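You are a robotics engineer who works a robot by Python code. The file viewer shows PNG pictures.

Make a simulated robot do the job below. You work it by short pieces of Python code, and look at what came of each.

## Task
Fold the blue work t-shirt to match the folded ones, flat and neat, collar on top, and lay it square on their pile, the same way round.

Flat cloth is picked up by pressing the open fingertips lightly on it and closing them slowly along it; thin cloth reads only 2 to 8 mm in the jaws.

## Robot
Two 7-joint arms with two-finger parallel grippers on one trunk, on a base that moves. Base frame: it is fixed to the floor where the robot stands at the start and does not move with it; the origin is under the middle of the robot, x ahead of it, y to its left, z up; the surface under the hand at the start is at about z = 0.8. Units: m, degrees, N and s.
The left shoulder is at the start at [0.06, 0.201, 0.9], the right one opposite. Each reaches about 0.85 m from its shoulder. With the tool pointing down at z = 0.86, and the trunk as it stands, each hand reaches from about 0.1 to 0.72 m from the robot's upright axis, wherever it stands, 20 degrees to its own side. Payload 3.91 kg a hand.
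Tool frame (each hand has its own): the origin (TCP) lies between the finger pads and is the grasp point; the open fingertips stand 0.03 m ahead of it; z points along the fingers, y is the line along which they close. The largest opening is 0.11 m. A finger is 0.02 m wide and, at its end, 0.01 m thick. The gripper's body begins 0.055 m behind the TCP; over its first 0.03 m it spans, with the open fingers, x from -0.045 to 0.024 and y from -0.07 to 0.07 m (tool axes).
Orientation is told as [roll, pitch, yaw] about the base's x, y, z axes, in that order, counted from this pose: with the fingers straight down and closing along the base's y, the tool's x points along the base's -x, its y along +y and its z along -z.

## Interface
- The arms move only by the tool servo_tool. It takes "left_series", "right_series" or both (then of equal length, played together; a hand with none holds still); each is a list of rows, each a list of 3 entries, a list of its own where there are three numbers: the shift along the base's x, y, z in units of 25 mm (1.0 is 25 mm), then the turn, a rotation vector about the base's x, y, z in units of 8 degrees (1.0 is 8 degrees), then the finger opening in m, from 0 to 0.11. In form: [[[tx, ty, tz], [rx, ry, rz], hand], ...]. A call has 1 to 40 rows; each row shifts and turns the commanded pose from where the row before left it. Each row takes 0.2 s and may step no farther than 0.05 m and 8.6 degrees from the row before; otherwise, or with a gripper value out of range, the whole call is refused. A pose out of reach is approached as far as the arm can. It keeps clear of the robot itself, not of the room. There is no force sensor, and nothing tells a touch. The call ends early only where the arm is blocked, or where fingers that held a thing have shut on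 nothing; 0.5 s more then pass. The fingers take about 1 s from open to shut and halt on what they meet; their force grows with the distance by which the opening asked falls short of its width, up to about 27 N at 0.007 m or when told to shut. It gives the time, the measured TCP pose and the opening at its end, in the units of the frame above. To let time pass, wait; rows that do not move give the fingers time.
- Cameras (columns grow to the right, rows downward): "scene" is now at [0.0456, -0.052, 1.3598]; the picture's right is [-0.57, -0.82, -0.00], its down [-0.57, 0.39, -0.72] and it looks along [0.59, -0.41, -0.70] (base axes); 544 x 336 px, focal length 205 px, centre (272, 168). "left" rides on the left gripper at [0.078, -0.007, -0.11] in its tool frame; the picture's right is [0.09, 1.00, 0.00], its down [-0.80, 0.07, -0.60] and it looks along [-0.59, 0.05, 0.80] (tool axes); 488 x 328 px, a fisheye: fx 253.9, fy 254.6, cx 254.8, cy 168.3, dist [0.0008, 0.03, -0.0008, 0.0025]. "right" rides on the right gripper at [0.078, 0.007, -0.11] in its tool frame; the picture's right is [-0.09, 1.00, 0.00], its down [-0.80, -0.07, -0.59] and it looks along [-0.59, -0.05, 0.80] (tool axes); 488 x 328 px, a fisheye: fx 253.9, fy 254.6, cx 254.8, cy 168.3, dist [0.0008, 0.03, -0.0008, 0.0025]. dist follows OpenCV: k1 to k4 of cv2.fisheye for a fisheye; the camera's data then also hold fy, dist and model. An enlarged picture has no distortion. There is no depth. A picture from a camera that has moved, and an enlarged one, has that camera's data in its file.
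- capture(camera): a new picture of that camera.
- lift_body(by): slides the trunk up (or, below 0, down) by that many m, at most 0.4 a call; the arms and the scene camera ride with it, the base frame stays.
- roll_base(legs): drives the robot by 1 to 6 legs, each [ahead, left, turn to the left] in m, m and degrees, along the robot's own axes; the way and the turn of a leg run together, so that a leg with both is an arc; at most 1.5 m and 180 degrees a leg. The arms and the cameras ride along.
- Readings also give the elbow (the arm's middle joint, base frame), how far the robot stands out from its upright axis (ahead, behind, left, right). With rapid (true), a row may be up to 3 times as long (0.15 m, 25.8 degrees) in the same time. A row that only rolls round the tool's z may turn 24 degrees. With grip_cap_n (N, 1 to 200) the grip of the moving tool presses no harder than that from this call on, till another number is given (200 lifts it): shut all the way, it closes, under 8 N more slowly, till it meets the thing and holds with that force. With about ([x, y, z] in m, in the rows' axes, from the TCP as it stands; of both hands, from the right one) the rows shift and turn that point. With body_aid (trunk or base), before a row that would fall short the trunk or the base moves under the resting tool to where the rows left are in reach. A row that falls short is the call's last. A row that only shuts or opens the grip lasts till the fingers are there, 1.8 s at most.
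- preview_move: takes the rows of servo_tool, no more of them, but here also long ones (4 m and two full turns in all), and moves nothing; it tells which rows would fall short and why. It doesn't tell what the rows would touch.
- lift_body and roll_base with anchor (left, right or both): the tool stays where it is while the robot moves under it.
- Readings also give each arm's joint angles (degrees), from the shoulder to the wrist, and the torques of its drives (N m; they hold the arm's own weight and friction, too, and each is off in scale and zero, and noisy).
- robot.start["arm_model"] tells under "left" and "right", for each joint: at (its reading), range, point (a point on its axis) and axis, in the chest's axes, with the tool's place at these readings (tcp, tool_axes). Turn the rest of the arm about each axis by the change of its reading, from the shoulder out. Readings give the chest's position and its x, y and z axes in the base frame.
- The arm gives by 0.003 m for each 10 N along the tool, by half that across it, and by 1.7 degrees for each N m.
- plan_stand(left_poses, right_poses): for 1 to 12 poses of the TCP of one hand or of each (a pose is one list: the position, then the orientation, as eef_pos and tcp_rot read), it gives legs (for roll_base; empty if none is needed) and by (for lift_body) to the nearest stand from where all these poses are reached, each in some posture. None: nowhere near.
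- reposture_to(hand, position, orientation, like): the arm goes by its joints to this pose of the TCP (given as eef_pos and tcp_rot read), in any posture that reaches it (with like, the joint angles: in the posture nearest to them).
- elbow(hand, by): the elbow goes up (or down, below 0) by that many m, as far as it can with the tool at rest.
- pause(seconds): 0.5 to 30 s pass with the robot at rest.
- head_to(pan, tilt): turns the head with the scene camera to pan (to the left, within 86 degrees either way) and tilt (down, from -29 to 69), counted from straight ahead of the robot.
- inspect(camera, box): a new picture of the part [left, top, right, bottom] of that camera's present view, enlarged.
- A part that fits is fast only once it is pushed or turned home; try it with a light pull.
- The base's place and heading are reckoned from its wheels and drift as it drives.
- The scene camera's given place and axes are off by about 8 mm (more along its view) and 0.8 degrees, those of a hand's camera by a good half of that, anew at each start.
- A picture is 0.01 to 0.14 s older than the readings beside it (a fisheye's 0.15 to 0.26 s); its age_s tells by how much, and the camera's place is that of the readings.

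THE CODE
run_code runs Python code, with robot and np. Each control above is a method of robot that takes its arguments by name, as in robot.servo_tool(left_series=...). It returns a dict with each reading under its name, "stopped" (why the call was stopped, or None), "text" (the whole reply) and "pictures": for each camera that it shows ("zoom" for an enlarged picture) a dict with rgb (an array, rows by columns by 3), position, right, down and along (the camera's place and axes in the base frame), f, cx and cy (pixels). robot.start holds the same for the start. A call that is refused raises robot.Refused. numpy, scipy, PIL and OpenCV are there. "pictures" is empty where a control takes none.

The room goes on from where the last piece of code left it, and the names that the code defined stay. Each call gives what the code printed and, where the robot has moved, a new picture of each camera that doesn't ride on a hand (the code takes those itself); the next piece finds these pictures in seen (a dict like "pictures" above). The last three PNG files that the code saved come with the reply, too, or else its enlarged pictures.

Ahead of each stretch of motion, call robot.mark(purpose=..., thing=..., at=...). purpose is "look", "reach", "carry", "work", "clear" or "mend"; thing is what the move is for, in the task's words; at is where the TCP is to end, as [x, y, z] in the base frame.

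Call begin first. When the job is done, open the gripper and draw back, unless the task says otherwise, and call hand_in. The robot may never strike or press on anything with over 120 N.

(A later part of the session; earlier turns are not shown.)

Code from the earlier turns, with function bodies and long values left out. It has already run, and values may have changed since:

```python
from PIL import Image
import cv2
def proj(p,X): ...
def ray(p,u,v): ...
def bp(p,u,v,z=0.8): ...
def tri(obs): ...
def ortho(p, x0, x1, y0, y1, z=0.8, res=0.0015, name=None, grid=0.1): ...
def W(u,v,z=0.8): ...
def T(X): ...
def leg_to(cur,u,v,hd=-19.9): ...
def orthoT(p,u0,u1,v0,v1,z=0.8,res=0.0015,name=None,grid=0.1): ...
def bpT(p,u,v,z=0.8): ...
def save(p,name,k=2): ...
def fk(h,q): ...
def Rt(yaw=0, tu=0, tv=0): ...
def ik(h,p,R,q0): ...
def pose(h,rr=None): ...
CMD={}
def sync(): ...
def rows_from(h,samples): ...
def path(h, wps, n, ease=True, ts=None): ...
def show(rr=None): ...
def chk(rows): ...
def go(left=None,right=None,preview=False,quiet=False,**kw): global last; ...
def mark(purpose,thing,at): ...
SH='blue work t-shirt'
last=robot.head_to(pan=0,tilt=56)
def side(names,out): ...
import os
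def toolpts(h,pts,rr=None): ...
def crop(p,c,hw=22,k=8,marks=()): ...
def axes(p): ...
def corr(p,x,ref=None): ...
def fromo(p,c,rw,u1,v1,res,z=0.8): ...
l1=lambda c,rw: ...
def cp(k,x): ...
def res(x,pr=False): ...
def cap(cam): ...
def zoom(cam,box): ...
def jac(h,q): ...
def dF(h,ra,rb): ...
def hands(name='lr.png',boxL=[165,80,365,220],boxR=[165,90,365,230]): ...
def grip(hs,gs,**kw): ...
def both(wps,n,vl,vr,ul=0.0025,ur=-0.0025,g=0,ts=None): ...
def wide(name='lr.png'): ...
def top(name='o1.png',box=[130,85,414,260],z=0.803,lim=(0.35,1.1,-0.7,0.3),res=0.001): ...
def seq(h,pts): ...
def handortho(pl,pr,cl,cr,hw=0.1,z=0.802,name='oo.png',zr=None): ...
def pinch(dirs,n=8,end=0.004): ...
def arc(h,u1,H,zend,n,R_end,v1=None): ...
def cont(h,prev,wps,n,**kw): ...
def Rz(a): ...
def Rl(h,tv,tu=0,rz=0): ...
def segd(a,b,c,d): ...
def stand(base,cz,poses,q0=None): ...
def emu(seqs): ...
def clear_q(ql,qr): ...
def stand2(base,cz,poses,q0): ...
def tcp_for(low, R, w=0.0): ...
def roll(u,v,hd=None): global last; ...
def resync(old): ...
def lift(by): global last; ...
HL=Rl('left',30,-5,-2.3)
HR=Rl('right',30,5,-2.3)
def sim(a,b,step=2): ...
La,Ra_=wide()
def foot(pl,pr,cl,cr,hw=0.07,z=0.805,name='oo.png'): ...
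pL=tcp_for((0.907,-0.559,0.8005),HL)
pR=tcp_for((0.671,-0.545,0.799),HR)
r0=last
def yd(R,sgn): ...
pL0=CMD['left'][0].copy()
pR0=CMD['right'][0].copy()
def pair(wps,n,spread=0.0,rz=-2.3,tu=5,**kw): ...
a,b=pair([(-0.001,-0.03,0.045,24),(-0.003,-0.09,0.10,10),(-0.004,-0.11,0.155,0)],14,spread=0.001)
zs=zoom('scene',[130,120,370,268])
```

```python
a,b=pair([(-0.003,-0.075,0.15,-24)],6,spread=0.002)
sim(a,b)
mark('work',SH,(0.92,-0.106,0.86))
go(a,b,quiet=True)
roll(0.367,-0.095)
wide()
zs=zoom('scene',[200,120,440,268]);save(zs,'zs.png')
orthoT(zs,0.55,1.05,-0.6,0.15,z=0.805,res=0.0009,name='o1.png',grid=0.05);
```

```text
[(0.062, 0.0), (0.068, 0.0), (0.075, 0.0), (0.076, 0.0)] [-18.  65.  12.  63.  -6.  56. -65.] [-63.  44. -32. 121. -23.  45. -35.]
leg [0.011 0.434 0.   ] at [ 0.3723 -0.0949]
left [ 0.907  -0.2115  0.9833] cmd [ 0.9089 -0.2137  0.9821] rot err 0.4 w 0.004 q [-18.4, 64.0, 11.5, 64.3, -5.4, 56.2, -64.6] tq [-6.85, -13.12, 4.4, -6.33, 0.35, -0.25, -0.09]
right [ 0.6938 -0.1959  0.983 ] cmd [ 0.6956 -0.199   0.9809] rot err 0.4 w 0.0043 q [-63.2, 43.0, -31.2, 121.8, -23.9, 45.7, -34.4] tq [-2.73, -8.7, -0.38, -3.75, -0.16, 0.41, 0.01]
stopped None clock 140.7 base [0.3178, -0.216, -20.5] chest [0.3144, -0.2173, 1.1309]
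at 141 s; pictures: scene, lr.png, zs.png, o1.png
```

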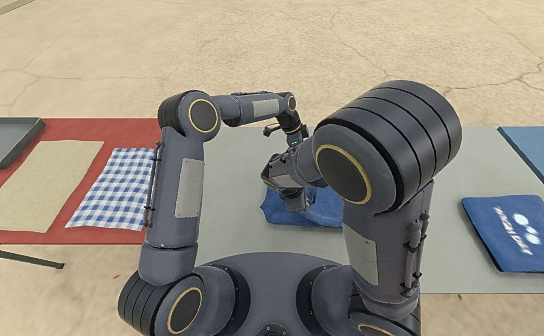

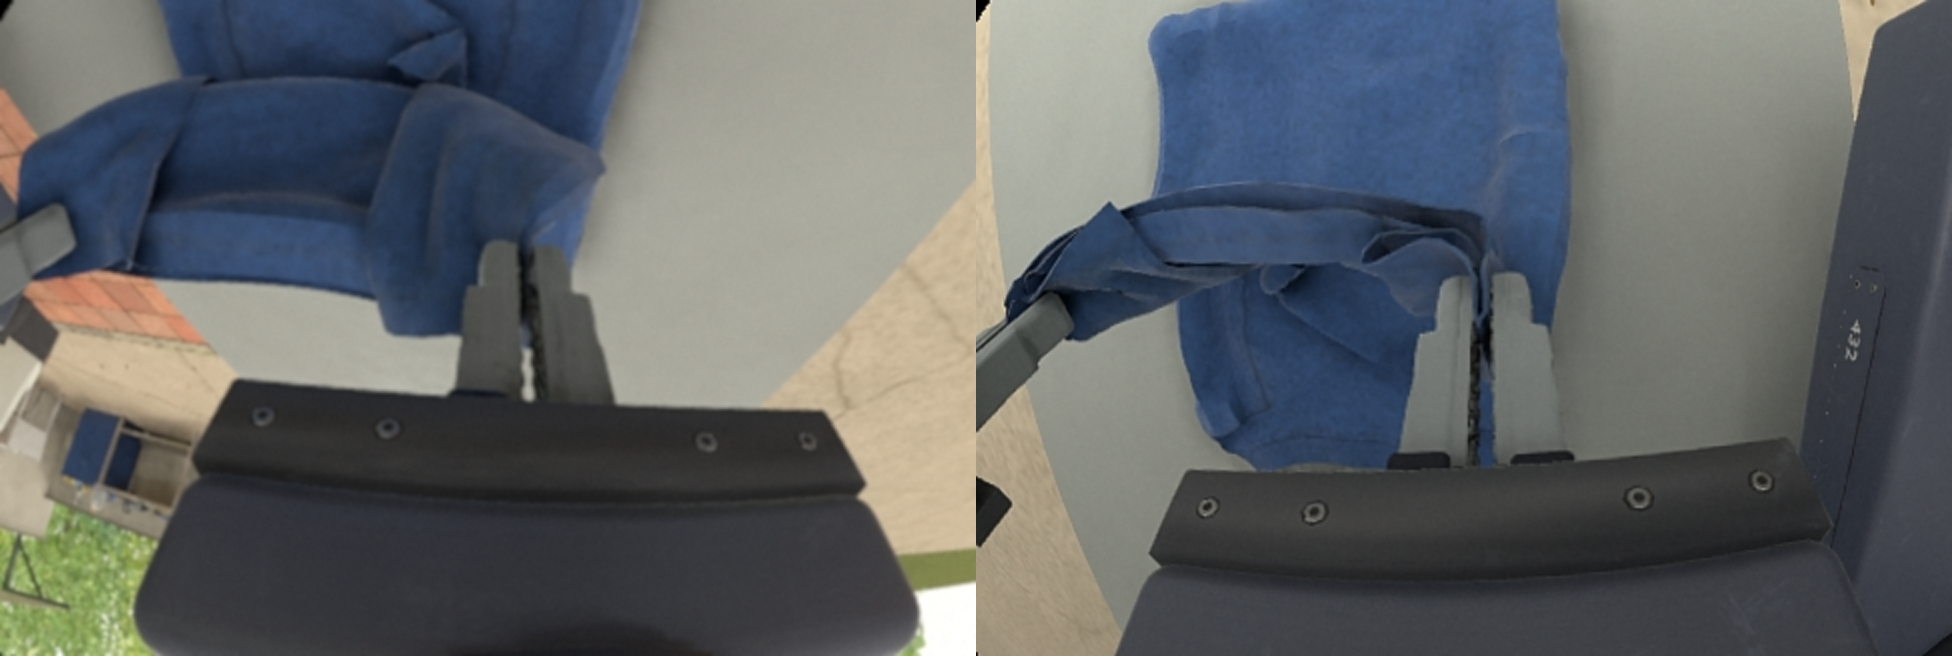

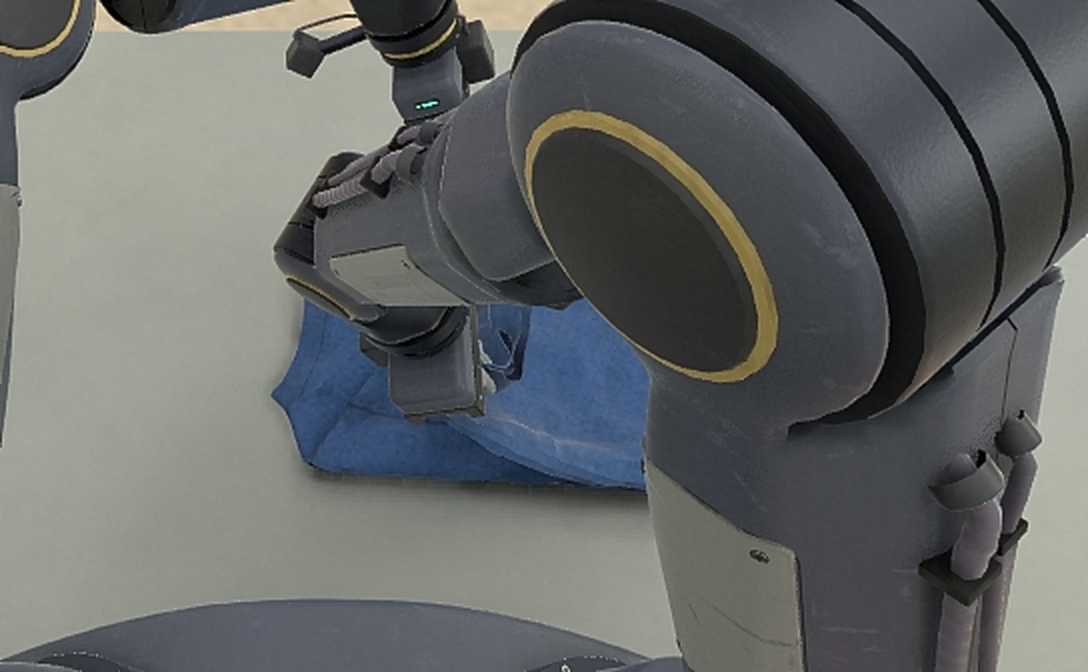

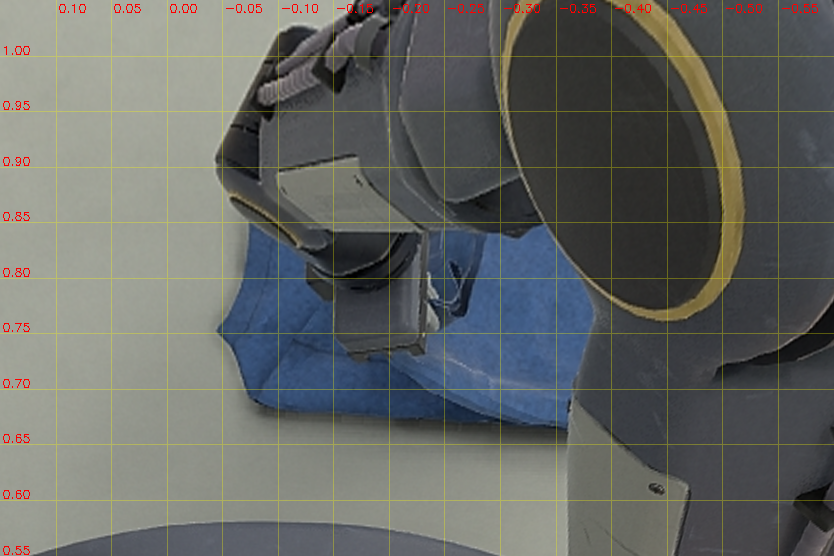

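```python
def pair2(wps,n,cl,cr,rz=-2.3,tu=5,g=0,**kw):
    a=path('left',[(np.array([cl[0]+du,cl[1]+dv,z]),Rl('left',tv,-tu,rz),g) for du,dv,z,tv in wps],n,**kw)
    b=path('right',[(np.array([cr[0]+du,cr[1]+dv,z]),Rl('right',tv,tu,rz),g) for du,dv,z,tv in wps],n,**kw)
    return a,b
a,b=pair2([(-0.006,-0.075,0.905,-41),(-0.002,-0.04,0.86,-51),(0,0,0.849,-53)],16,(0.926,-0.100),(0.708,-0.085),tu=3)
go(a,b,preview=True);sim(a,b)
def lowpts(h,p,R):
    pts={'cam':[0.105,0,-0.122],'box':[-0.045,0,-0.055],'tip':[0.0095,0,0.03],'tip2':[-0.0095,0,0.03]}
    return {k:np.round(p+R@np.array(v),3).tolist() for k,v in pts.items()}
print(lowpts('left',*a[-1][:2]));print(lowpts('right',*b[-1][:2]))
```

```text
{'left_series': (np.float64(0.0151), np.float64(2.45)), 'right_series': (np.float64(0.0151), np.float64(2.45))}
every row is in reach
[(0.078, 0.0), (0.081, 0.0), (0.081, 0.0), (0.072, 0.0), (0.062, 0.0), (0.051, 0.0), (0.044, 0.0), (0.038, 0.0), (0.037, 0.0)] [  19.   79.   31.   69.    1.   45. -103.] [-65.  89. -23.  82. -17.  73. -24.]
{'cam': [0.939, 0.06, 0.838], 'box': [0.93, -0.083, 0.918], 'tip': [0.924, -0.118, 0.823], 'tip2': [0.923, -0.13, 0.839]}
{'cam': [0.703, -0.051, 1.006], 'box': [0.708, -0.014, 0.846], 'tip': [0.708, -0.115, 0.839], 'tip2': [0.709, -0.103, 0.823]}
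at 141 s; pictures: scene
```

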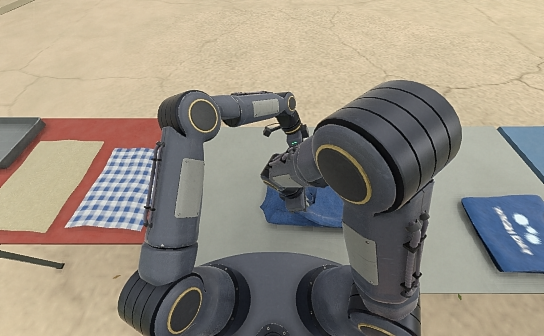

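```python
go(a,b)
La,Ra_=wide()
zs=zoom('scene',[230,150,390,249]);save(zs,'zs.png')
orthoT(zs,0.6,1.0,-0.48,0.02,z=0.815,res=0.0007,name='o2.png',grid=0.05);orthoT(Ra_,0.6,1.0,-0.48,0.02,z=0.815,res=0.0007,name='o3.png',grid=0.05)
side(['o2.png','o3.png'],'oo.png');os.remove('o2.png');os.remove('o3.png')
```

```text
left [ 0.924  -0.0977  0.8507] cmd [ 0.926 -0.1    0.849] rot err 0.4 w 0.0036 q [19.7, 78.8, 31.2, 69.4, 1.1, 44.9, -102.7] tq [-7.8, -12.3, 8.15, -2.07, 0.5, -0.02, -0.07]
right [ 0.7062 -0.0813  0.8514] cmd [ 0.708 -0.085  0.849] rot err 0.6 w 0.0043 q [-65.6, 88.8, -22.9, 81.2, -16.8, 73.3, -24.4] tq [-2.8, -17.28, -1.96, -2.36, -0.36, 0.78, 0.0]
stopped None clock 145.8 base [0.3179, -0.2159, -20.5] chest [0.3155, -0.2153, 1.1311]
at 146 s; pictures: scene, lr.png, zs.png, oo.png
```

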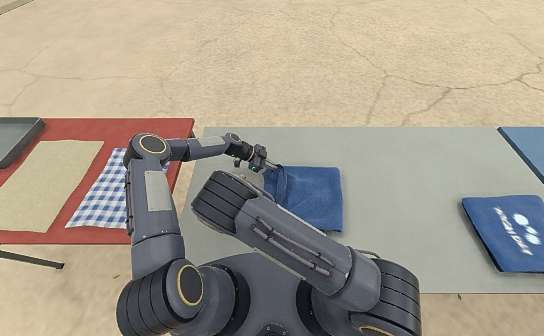

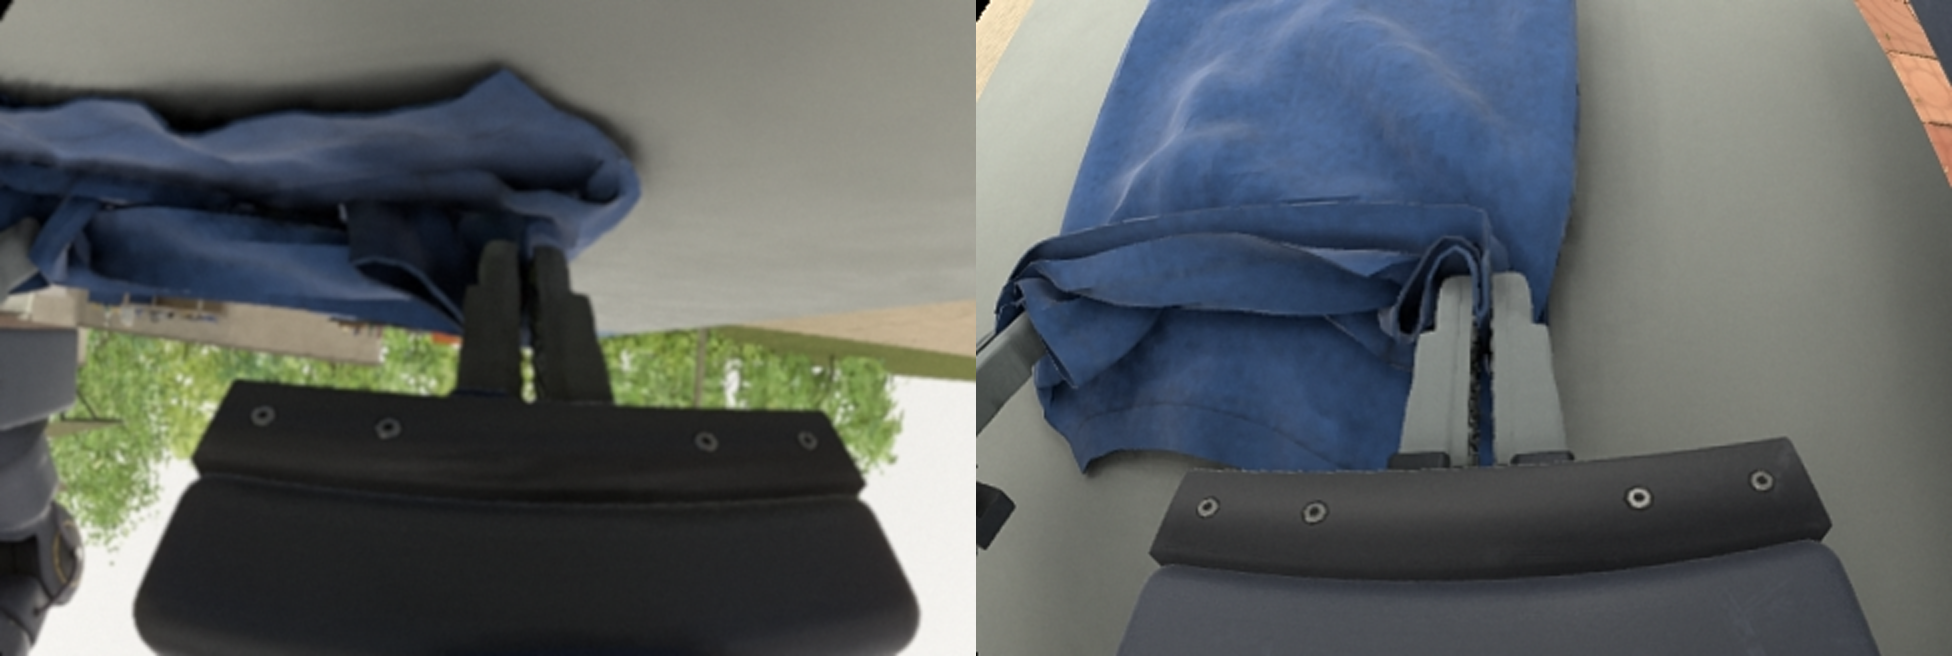

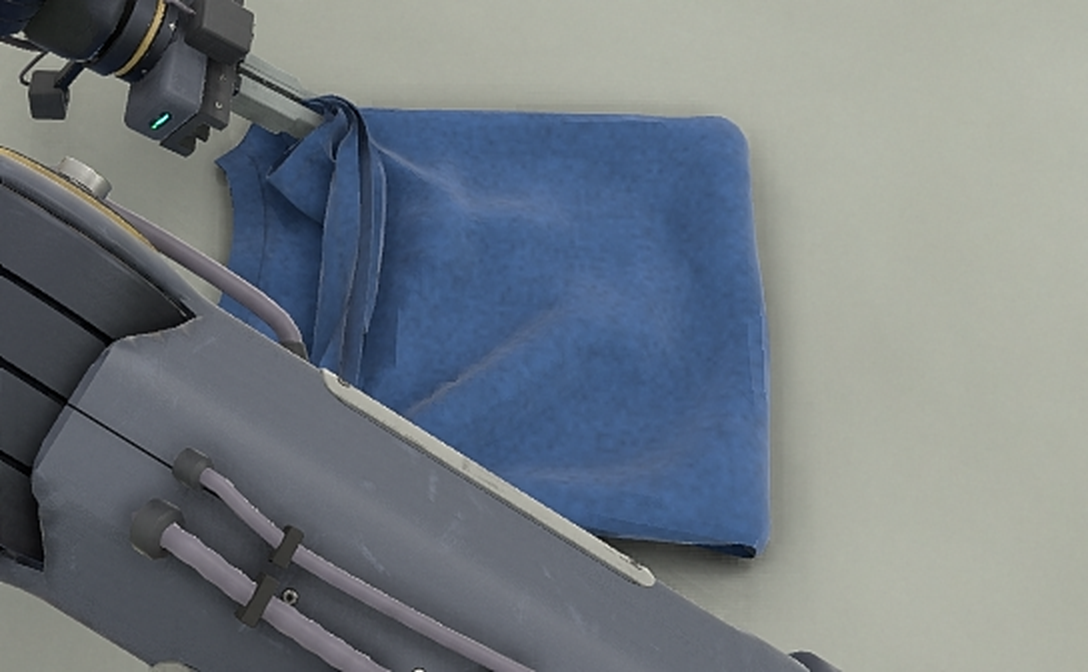

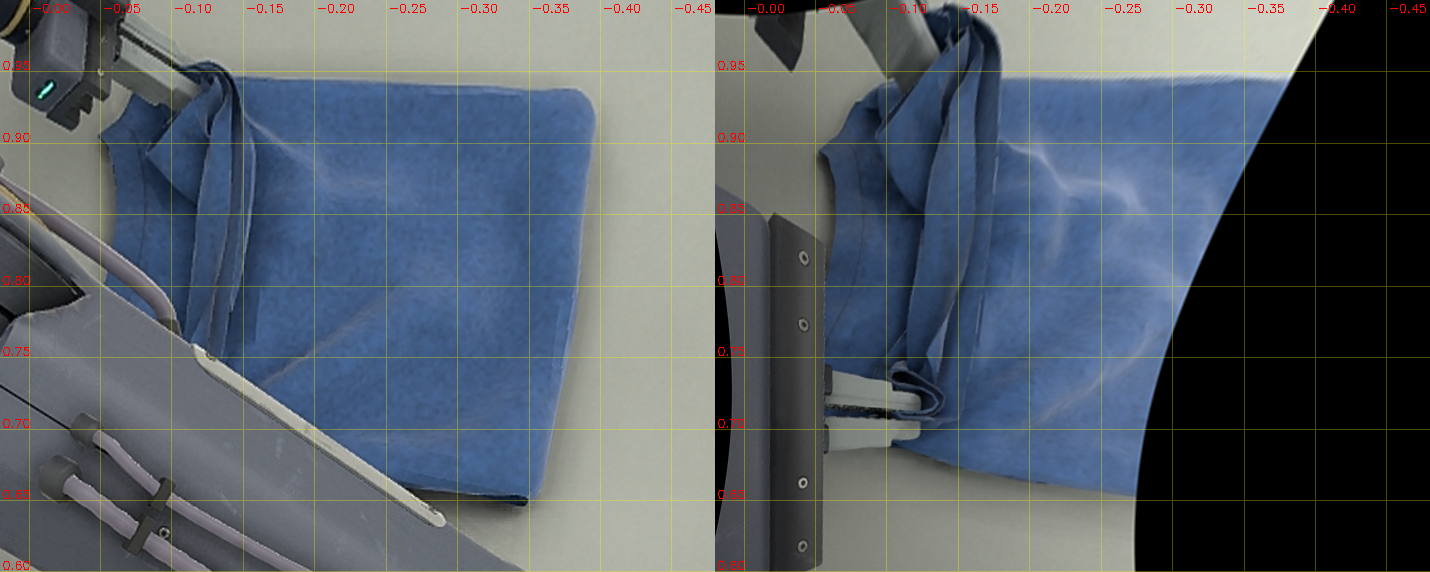

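```python
z1_=zoom('left',[0,20,340,190]);save(z1_,'za.png')
z2_=zoom('right',[0,60,320,250]);save(z2_,'zb.png')
z3_=zoom('scene',[255,158,355,238]);save(z3_,'zc.png')
```

```text
at 146 s; pictures: za.png, zb.png, zc.png
```

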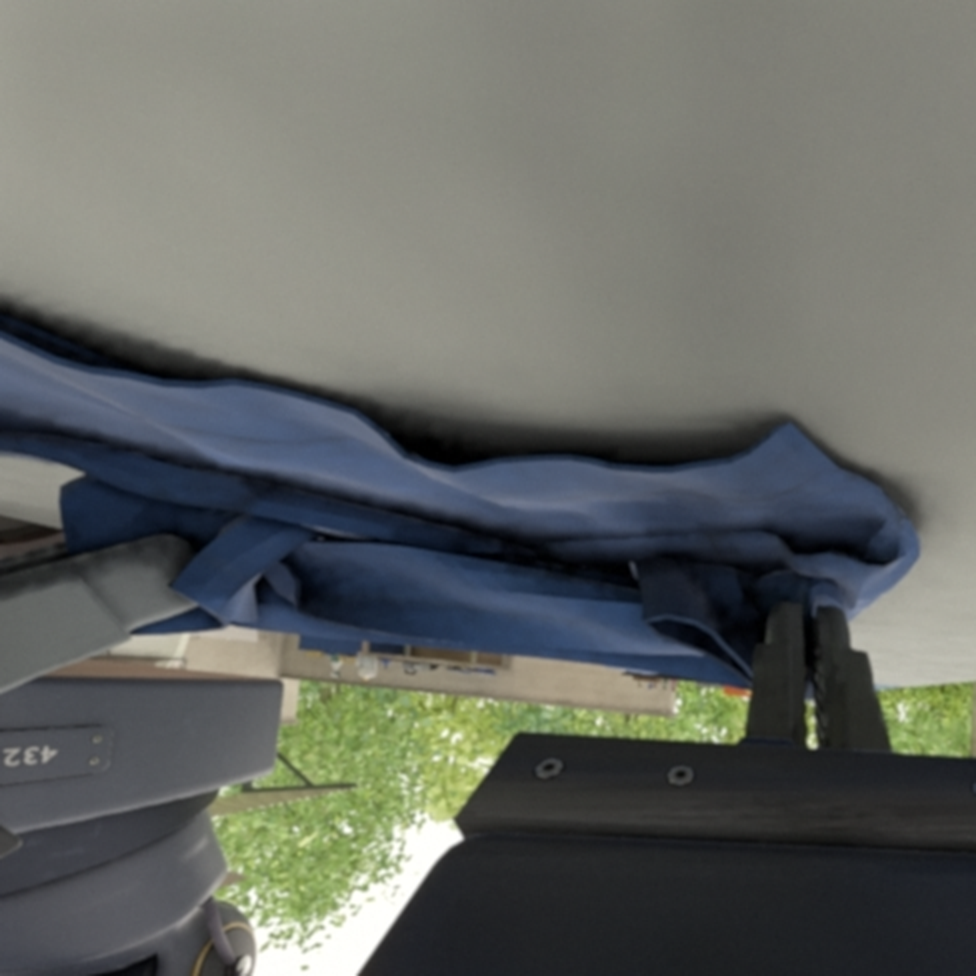

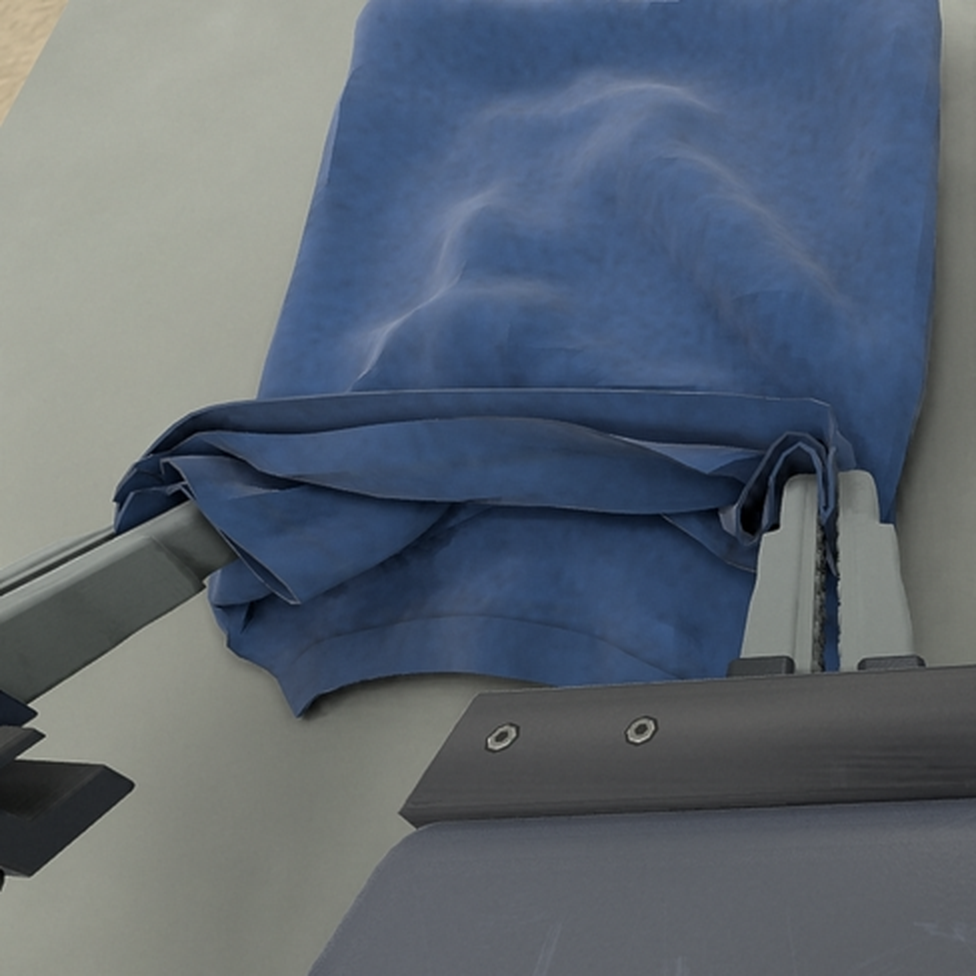

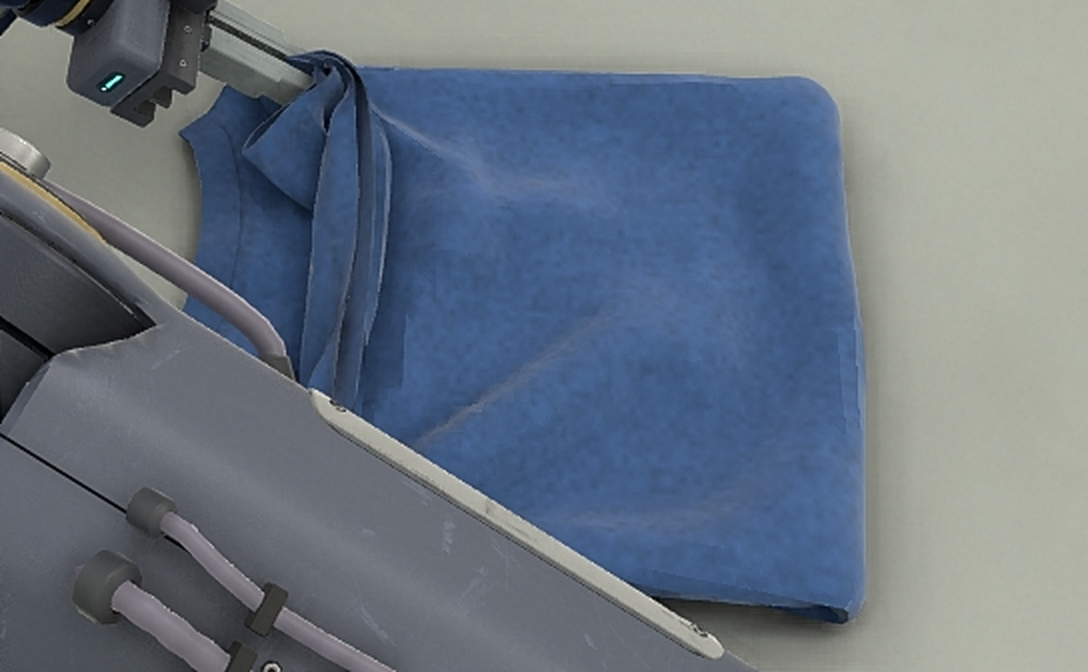

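```python
mark('mend',SH,(0.915,-0.33,1.10))
a,b=pair2([(-0.002,-0.045,0.925,-50),(-0.006,-0.13,1.03,-45),(-0.012,-0.235,1.10,-40)],14,(0.926,-0.100),(0.708,-0.09),tu=3)
go(a,b,preview=True);sim(a,b)
```

```text
{'left_series': (np.float64(0.0296), np.float64(1.15)), 'right_series': (np.float64(0.0298), np.float64(1.16))}
every row is in reach
[(0.038, 0.0), (0.05, 0.0), (0.068, 0.0), (0.079, 0.0), (0.074, 0.0), (0.071, 0.0), (0.067, 0.0), (0.067, 0.0)] [-26.  68.  22.  46.  -1.  60. -59.] [-69.  23. -47. 124. -42.  70. -44.]
at 146 s; pictures: scene
```

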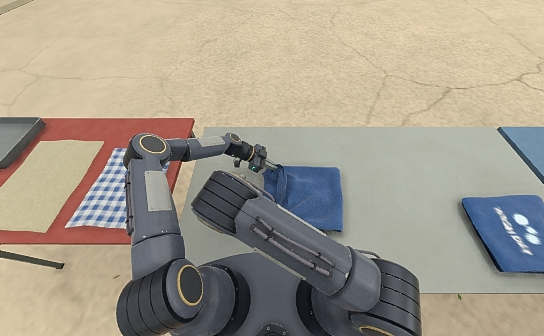

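```python
go(a,b)
La,Ra_=wide()
zs=zoom('scene',[230,150,390,249]);save(zs,'zs.png')
orthoT(La,0.6,1.0,-0.48,0.02,z=0.808,res=0.0007,name='o2.png',grid=0.05);orthoT(Ra_,0.6,1.0,-0.48,0.02,z=0.808,res=0.0007,name='o3.png',grid=0.05)
side(['o2.png','o3.png'],'oo.png');os.remove('o2.png');os.remove('o3.png')
```

```text
left [ 0.9124 -0.3335  1.1016] cmd [ 0.914 -0.335  1.1  ] rot err 0.3 w 0.004 q [-24.8, 67.5, 22.2, 46.4, -1.7, 60.4, -58.7] tq [-7.86, -13.95, 5.5, -7.73, 0.54, -0.42, 0.0]
right [ 0.6938 -0.3217  1.1028] cmd [ 0.696 -0.325  1.1  ] rot err 0.4 w 0.0043 q [-68.7, 23.3, -45.9, 122.7, -40.8, 71.7, -43.9] tq [-1.45, -4.16, 0.71, -4.95, -0.54, 0.51, 0.02]
stopped None clock 150.0 base [0.3179, -0.2159, -20.5] chest [0.3146, -0.2172, 1.1308]
at 151 s; pictures: scene, lr.png, zs.png, oo.png
```

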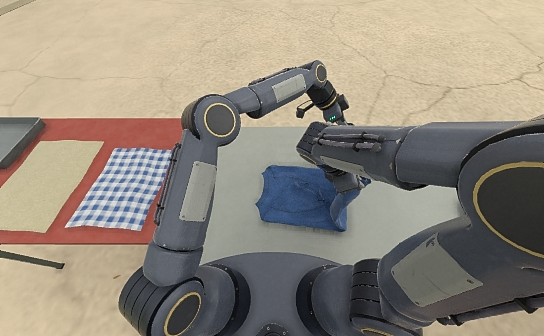

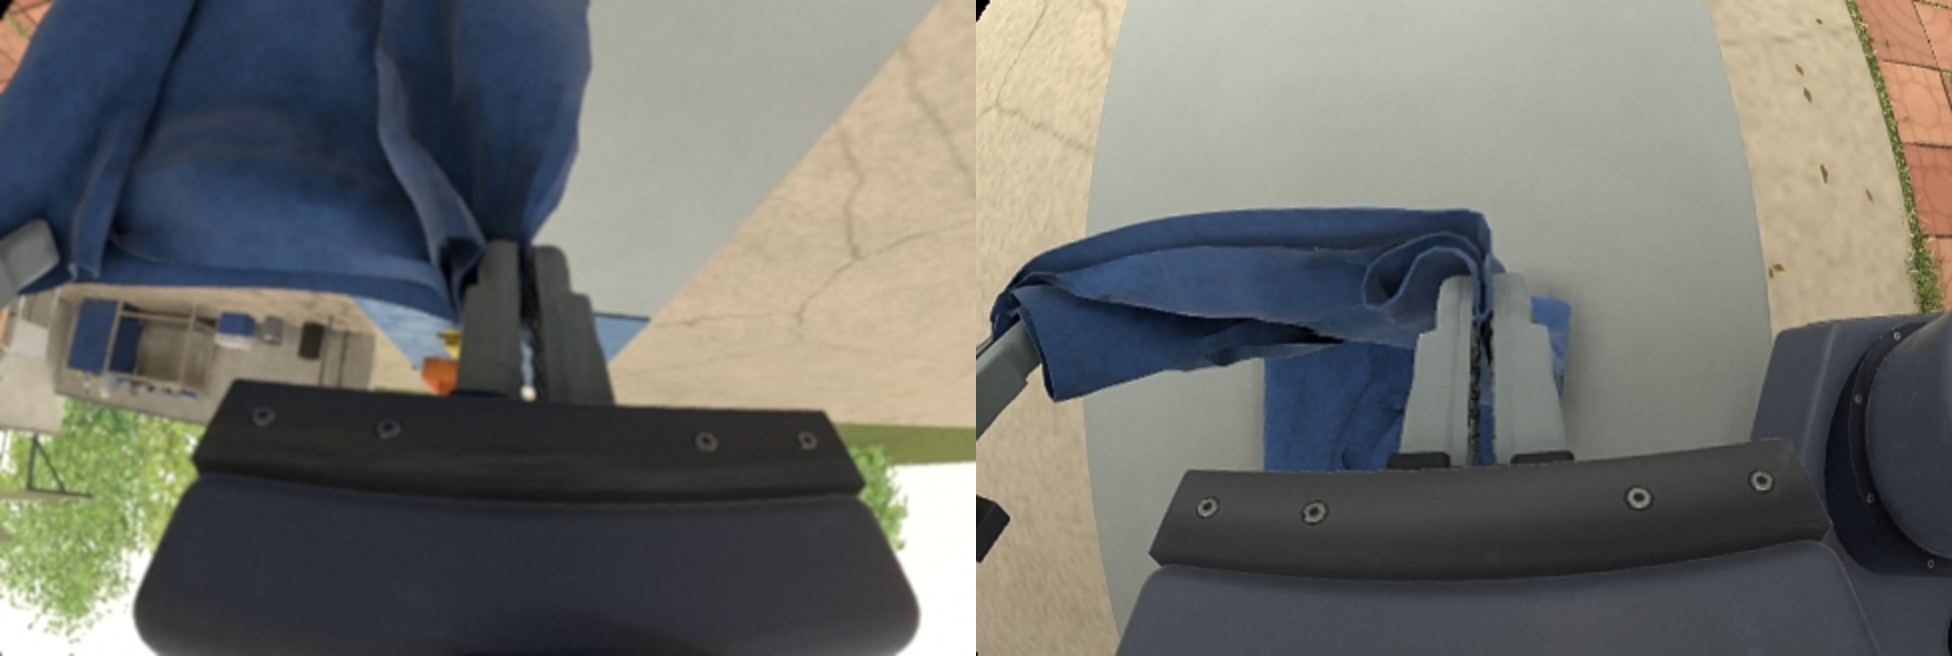

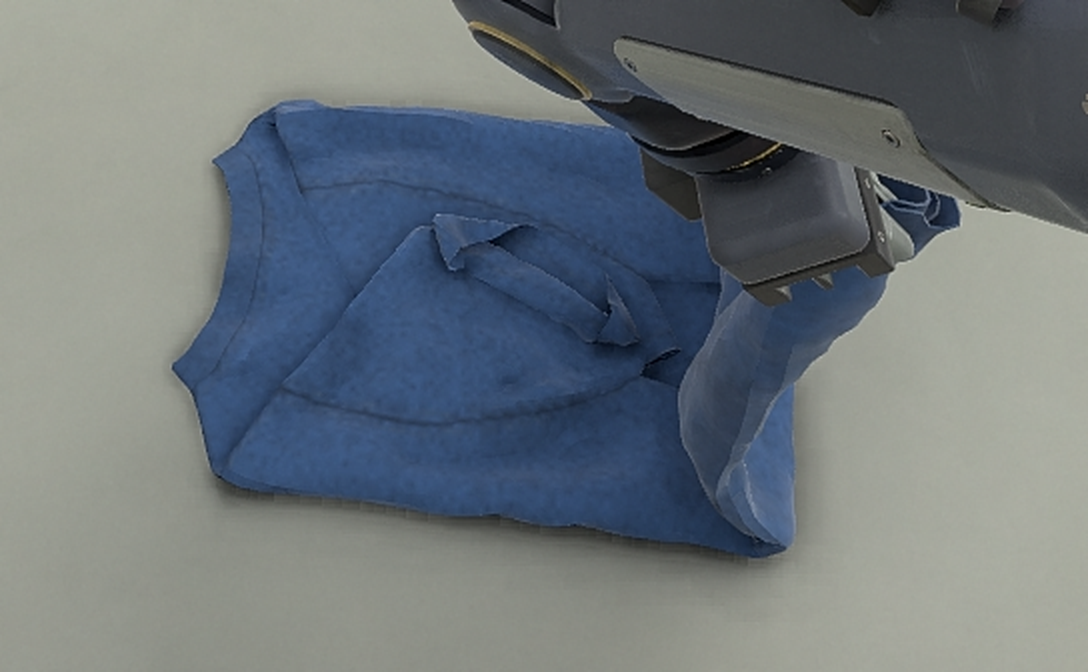

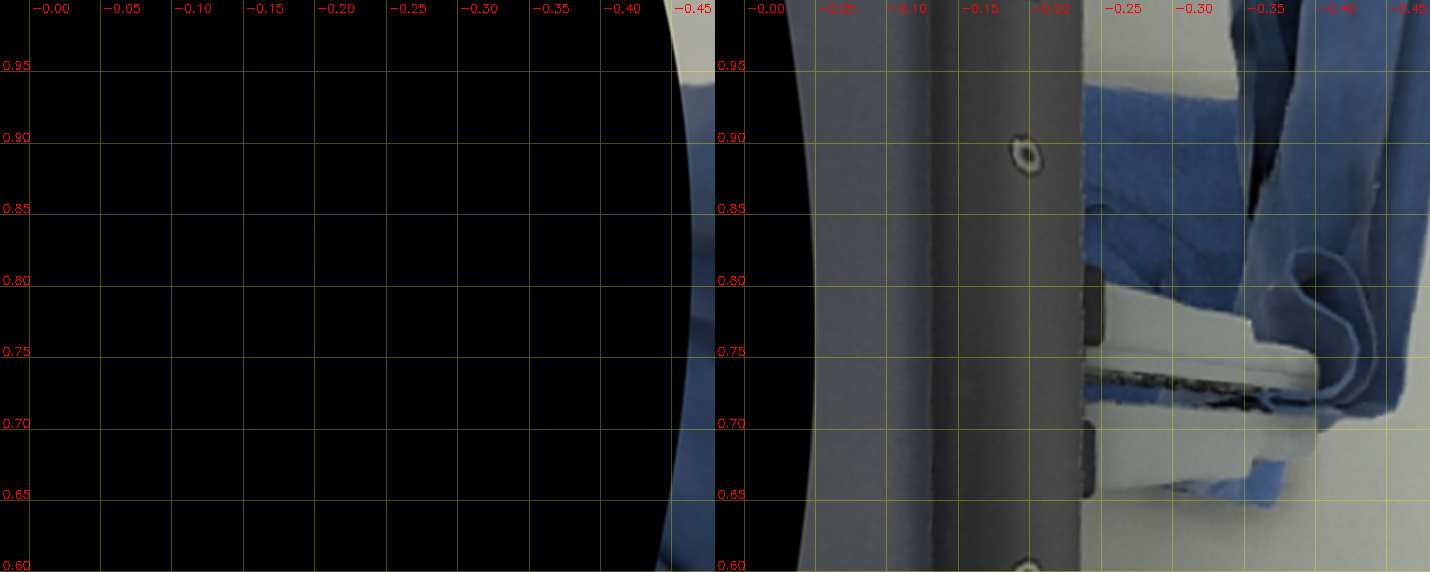

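```python
orthoT(zs,0.6,1.0,-0.48,0.02,z=0.807,res=0.0006,name='o2.png',grid=0.05)
for n,uv in dict(colN=(172,368),colF=(212,163),shN=(213,473),shF=(278,103),loopN=(793,545),loopN2=(755,557)).items(): print(n,bpT(zs,uv[0]/2,uv[1]/2,0.806))
z3_=zoom('scene',[305,185,375,240]);save(z3_,'zc.png')
```

```text
colN [ 0.7636 -0.0276  0.806 ]
colF [ 0.9086 -0.0483  0.806 ]
shN [ 0.6986 -0.0534  0.806 ]
shF [ 0.9562 -0.0917  0.806 ]
loopN [ 0.6547 -0.3751  0.806 ]
loopN2 [ 0.6483 -0.3528  0.806 ]
at 151 s; pictures: o2.png, zc.png
```

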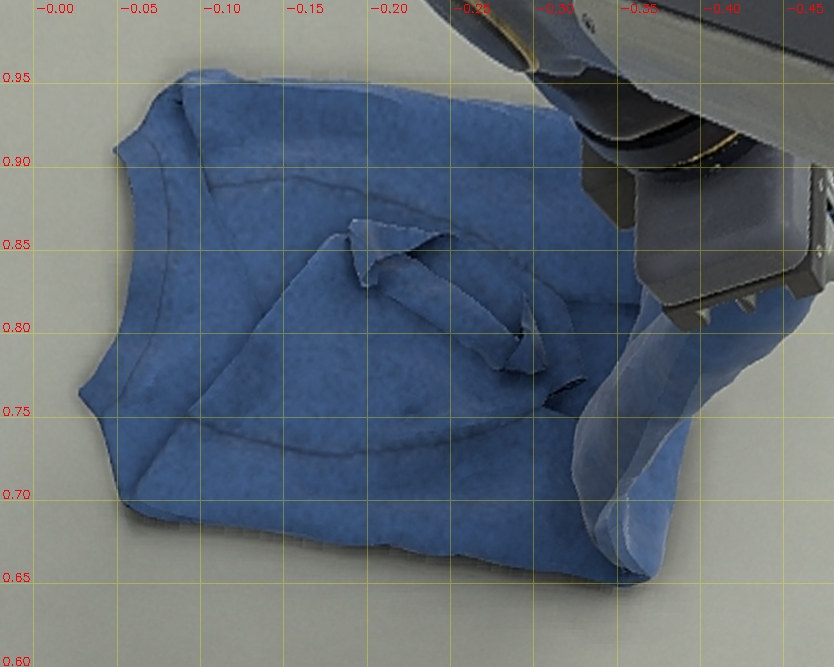

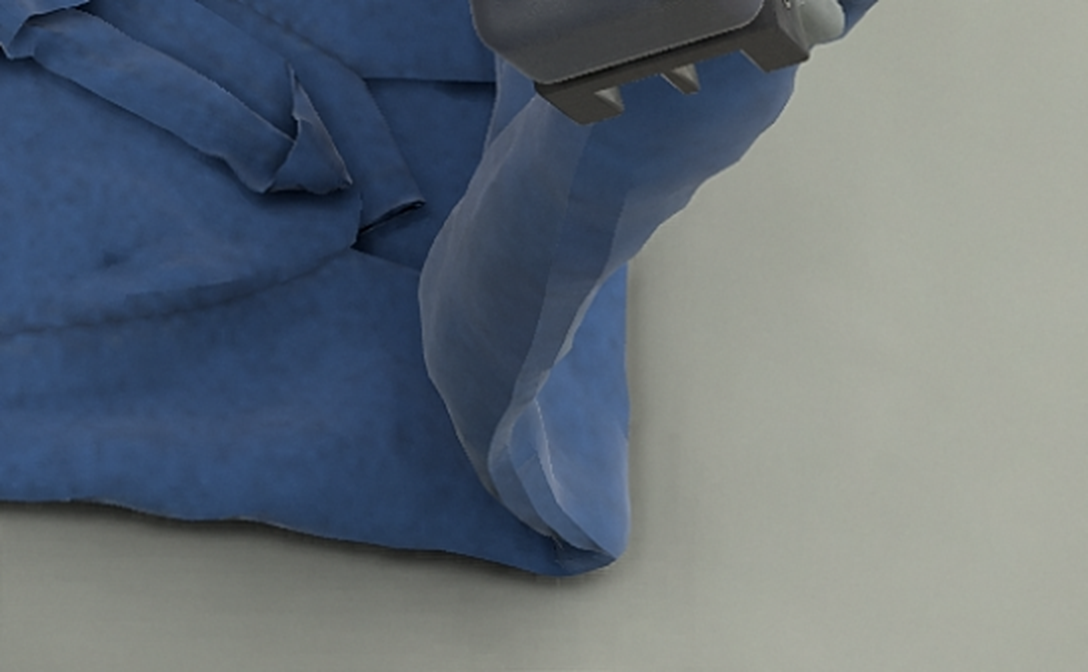

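```python
mark('work',SH,(0.927,-0.133,0.85))
a,b=pair2([(-0.014,-0.11,1.005,-48),(-0.005,-0.035,0.90,-53),(0,0,0.85,-54)],18,(0.927,-0.133),(0.711,-0.105),rz=-7.5,tu=3)
go(a,b,preview=True);sim(a,b)
go(a,b)
La,Ra_=wide()
zs=zoom('scene',[230,150,390,249]);save(zs,'zs.png')
orthoT(zs,0.6,1.0,-0.48,0.02,z=0.812,res=0.0007,name='o2.png',grid=0.05);orthoT(Ra_,0.6,1.0,-0.48,0.02,z=0.812,res=0.0007,name='o3.png',grid=0.05)
side(['o2.png','o3.png'],'oo.png');os.remove('o2.png');os.remove('o3.png')
```

```text
{'left_series': (np.float64(0.0203), np.float64(1.46)), 'right_series': (np.float64(0.0213), np.float64(1.38))}
every row is in reach
[(0.067, 0.0), (0.068, 0.0), (0.069, 0.0), (0.069, 0.0), (0.07, 0.0), (0.07, 0.0), (0.058, 0.0), (0.048, 0.0), (0.04, 0.0), (0.039, 0.0)] [  15.   83.   32.   63.   -0.   50. -103.] [-62.  89. -23.  83. -17.  74. -23.]
left [ 0.9249 -0.1305  0.8515] cmd [ 0.927 -0.133  0.85 ] rot err 0.3 w 0.0036 q [14.8, 81.9, 30.7, 63.4, 1.6, 50.0, -103.9] tq [-8.4, -12.87, 7.78, -2.48, 0.52, 0.06, -0.09]
right [ 0.708  -0.1012  0.8525] cmd [ 0.711 -0.105  0.85 ] rot err 0.5 w 0.0043 q [-63.2, 88.4, -24.1, 82.2, -15.3, 74.3, -23.4] tq [-3.26, -17.0, -2.22, -1.91, -0.23, 0.7, -0.03]
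stopped None clock 155.3 base [0.3179, -0.2159, -20.5] chest [0.3155, -0.2155, 1.1307]
at 155 s; pictures: scene, lr.png, zs.png, oo.png
```

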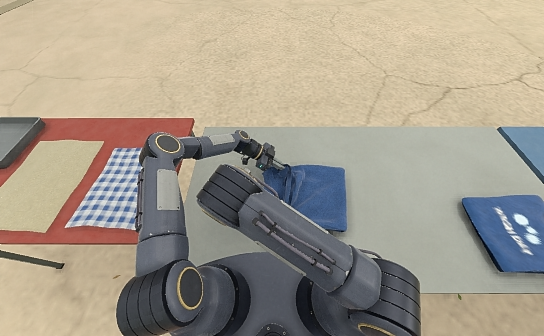

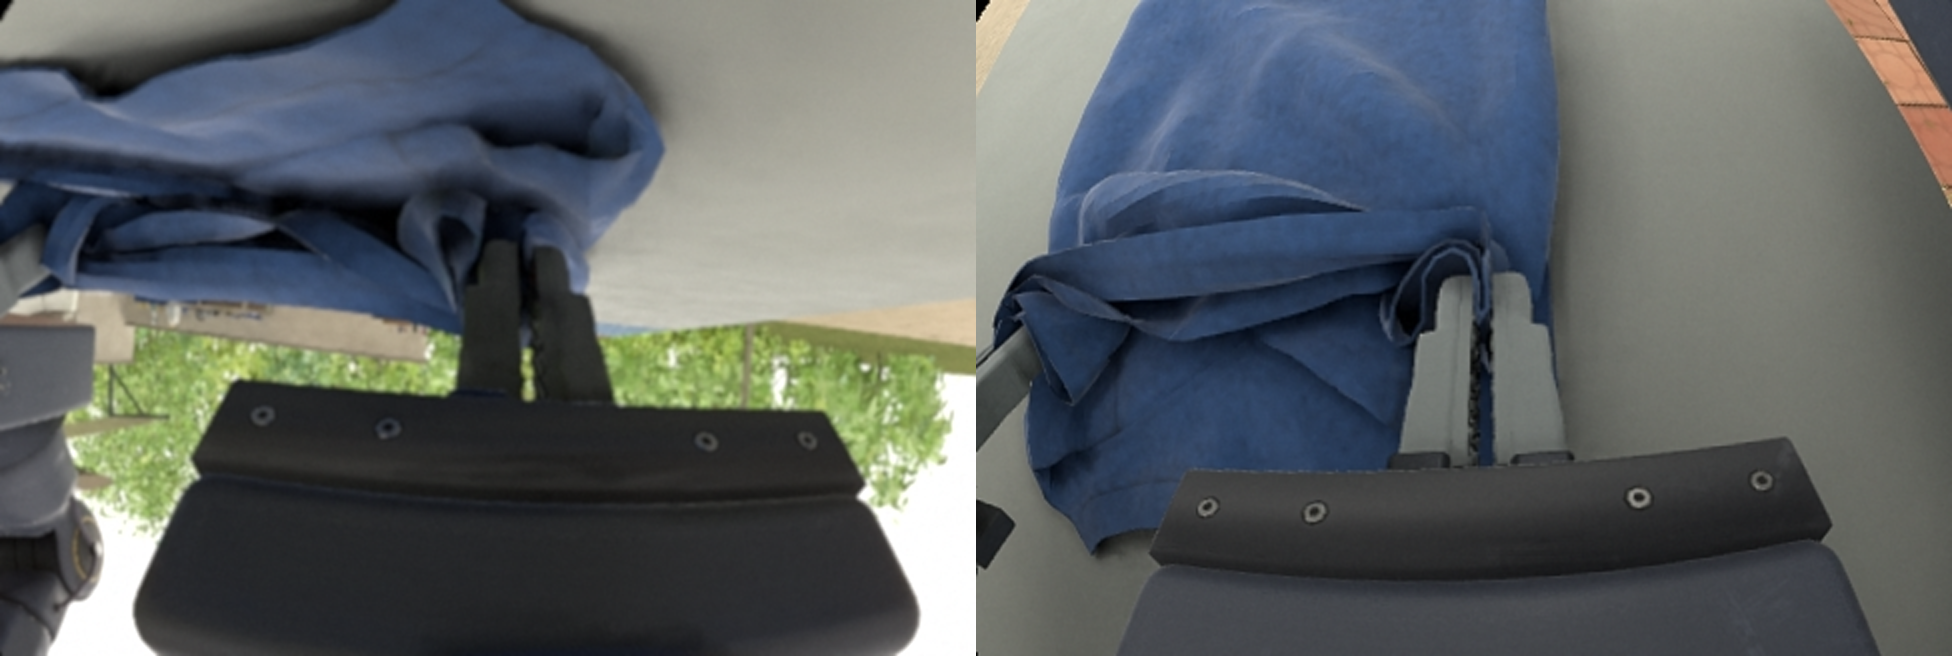

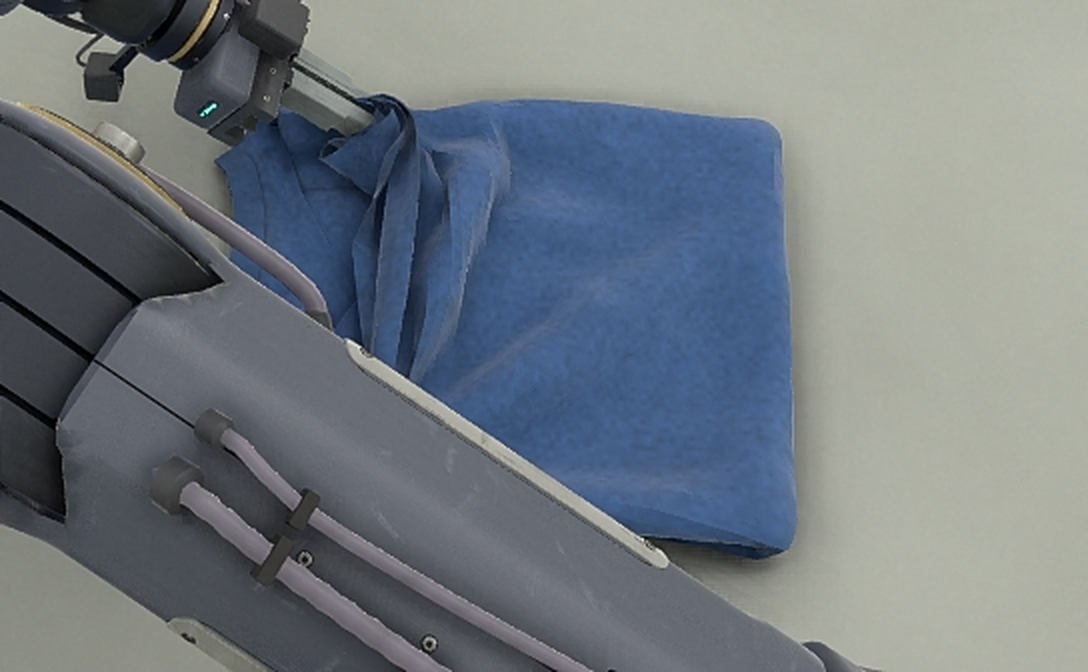

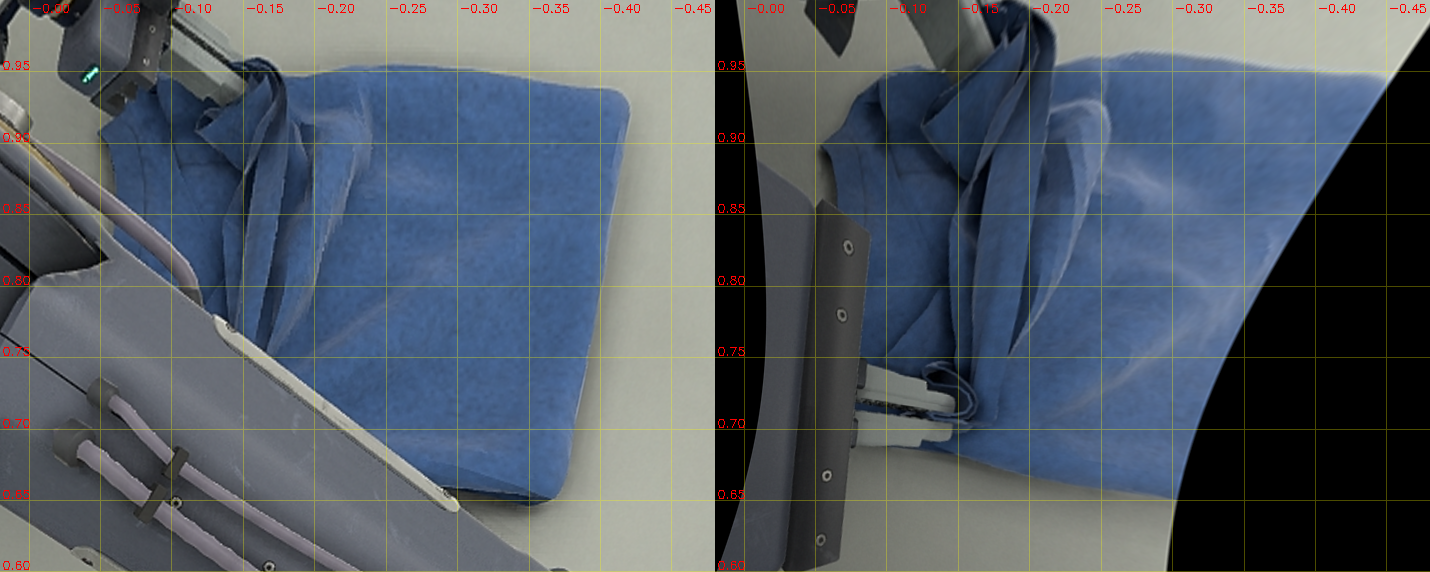

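```python
a,b=pair2([(0,0,0.85,-54)],6,(0.931,-0.099),(0.712,-0.091),rz=-7.5,tu=3)
sim(a,b)
go(a,b)
La,Ra_=wide()
zs=zoom('scene',[230,150,390,249]);save(zs,'zs.png')
orthoT(zs,0.6,1.0,-0.48,0.02,z=0.812,res=0.0007,name='o2.png',grid=0.05);orthoT(Ra_,0.6,1.0,-0.48,0.02,z=0.812,res=0.0007,name='o3.png',grid=0.05)
side(['o2.png','o3.png'],'oo.png');os.remove('o2.png');os.remove('o3.png')
```

```text
[(0.036, 0.0), (0.038, 0.0), (0.04, 0.0), (0.04, 0.0)] [  18.   81.   31.   63.    1.   53. -106.] [-63.  90. -24.  80. -15.  76. -24.]
left [ 0.9292 -0.0956  0.8521] cmd [ 0.931 -0.099  0.85 ] rot err 0.3 w 0.0036 q [18.1, 80.5, 30.6, 63.2, 1.2, 53.0, -105.7] tq [-7.94, -12.12, 7.44, -2.88, 0.5, 0.09, -0.1]
right [ 0.7097 -0.0883  0.8523] cmd [ 0.712 -0.091  0.85 ] rot err 0.4 w 0.0043 q [-63.2, 89.3, -23.5, 79.3, -15.0, 76.4, -23.4] tq [-2.95, -17.96, -2.01, -2.32, -0.33, 0.7, 0.01]
stopped None clock 157.0 base [0.3179, -0.2159, -20.5] chest [0.3156, -0.2154, 1.1307]
at 158 s; pictures: scene, lr.png, zs.png, oo.png
```

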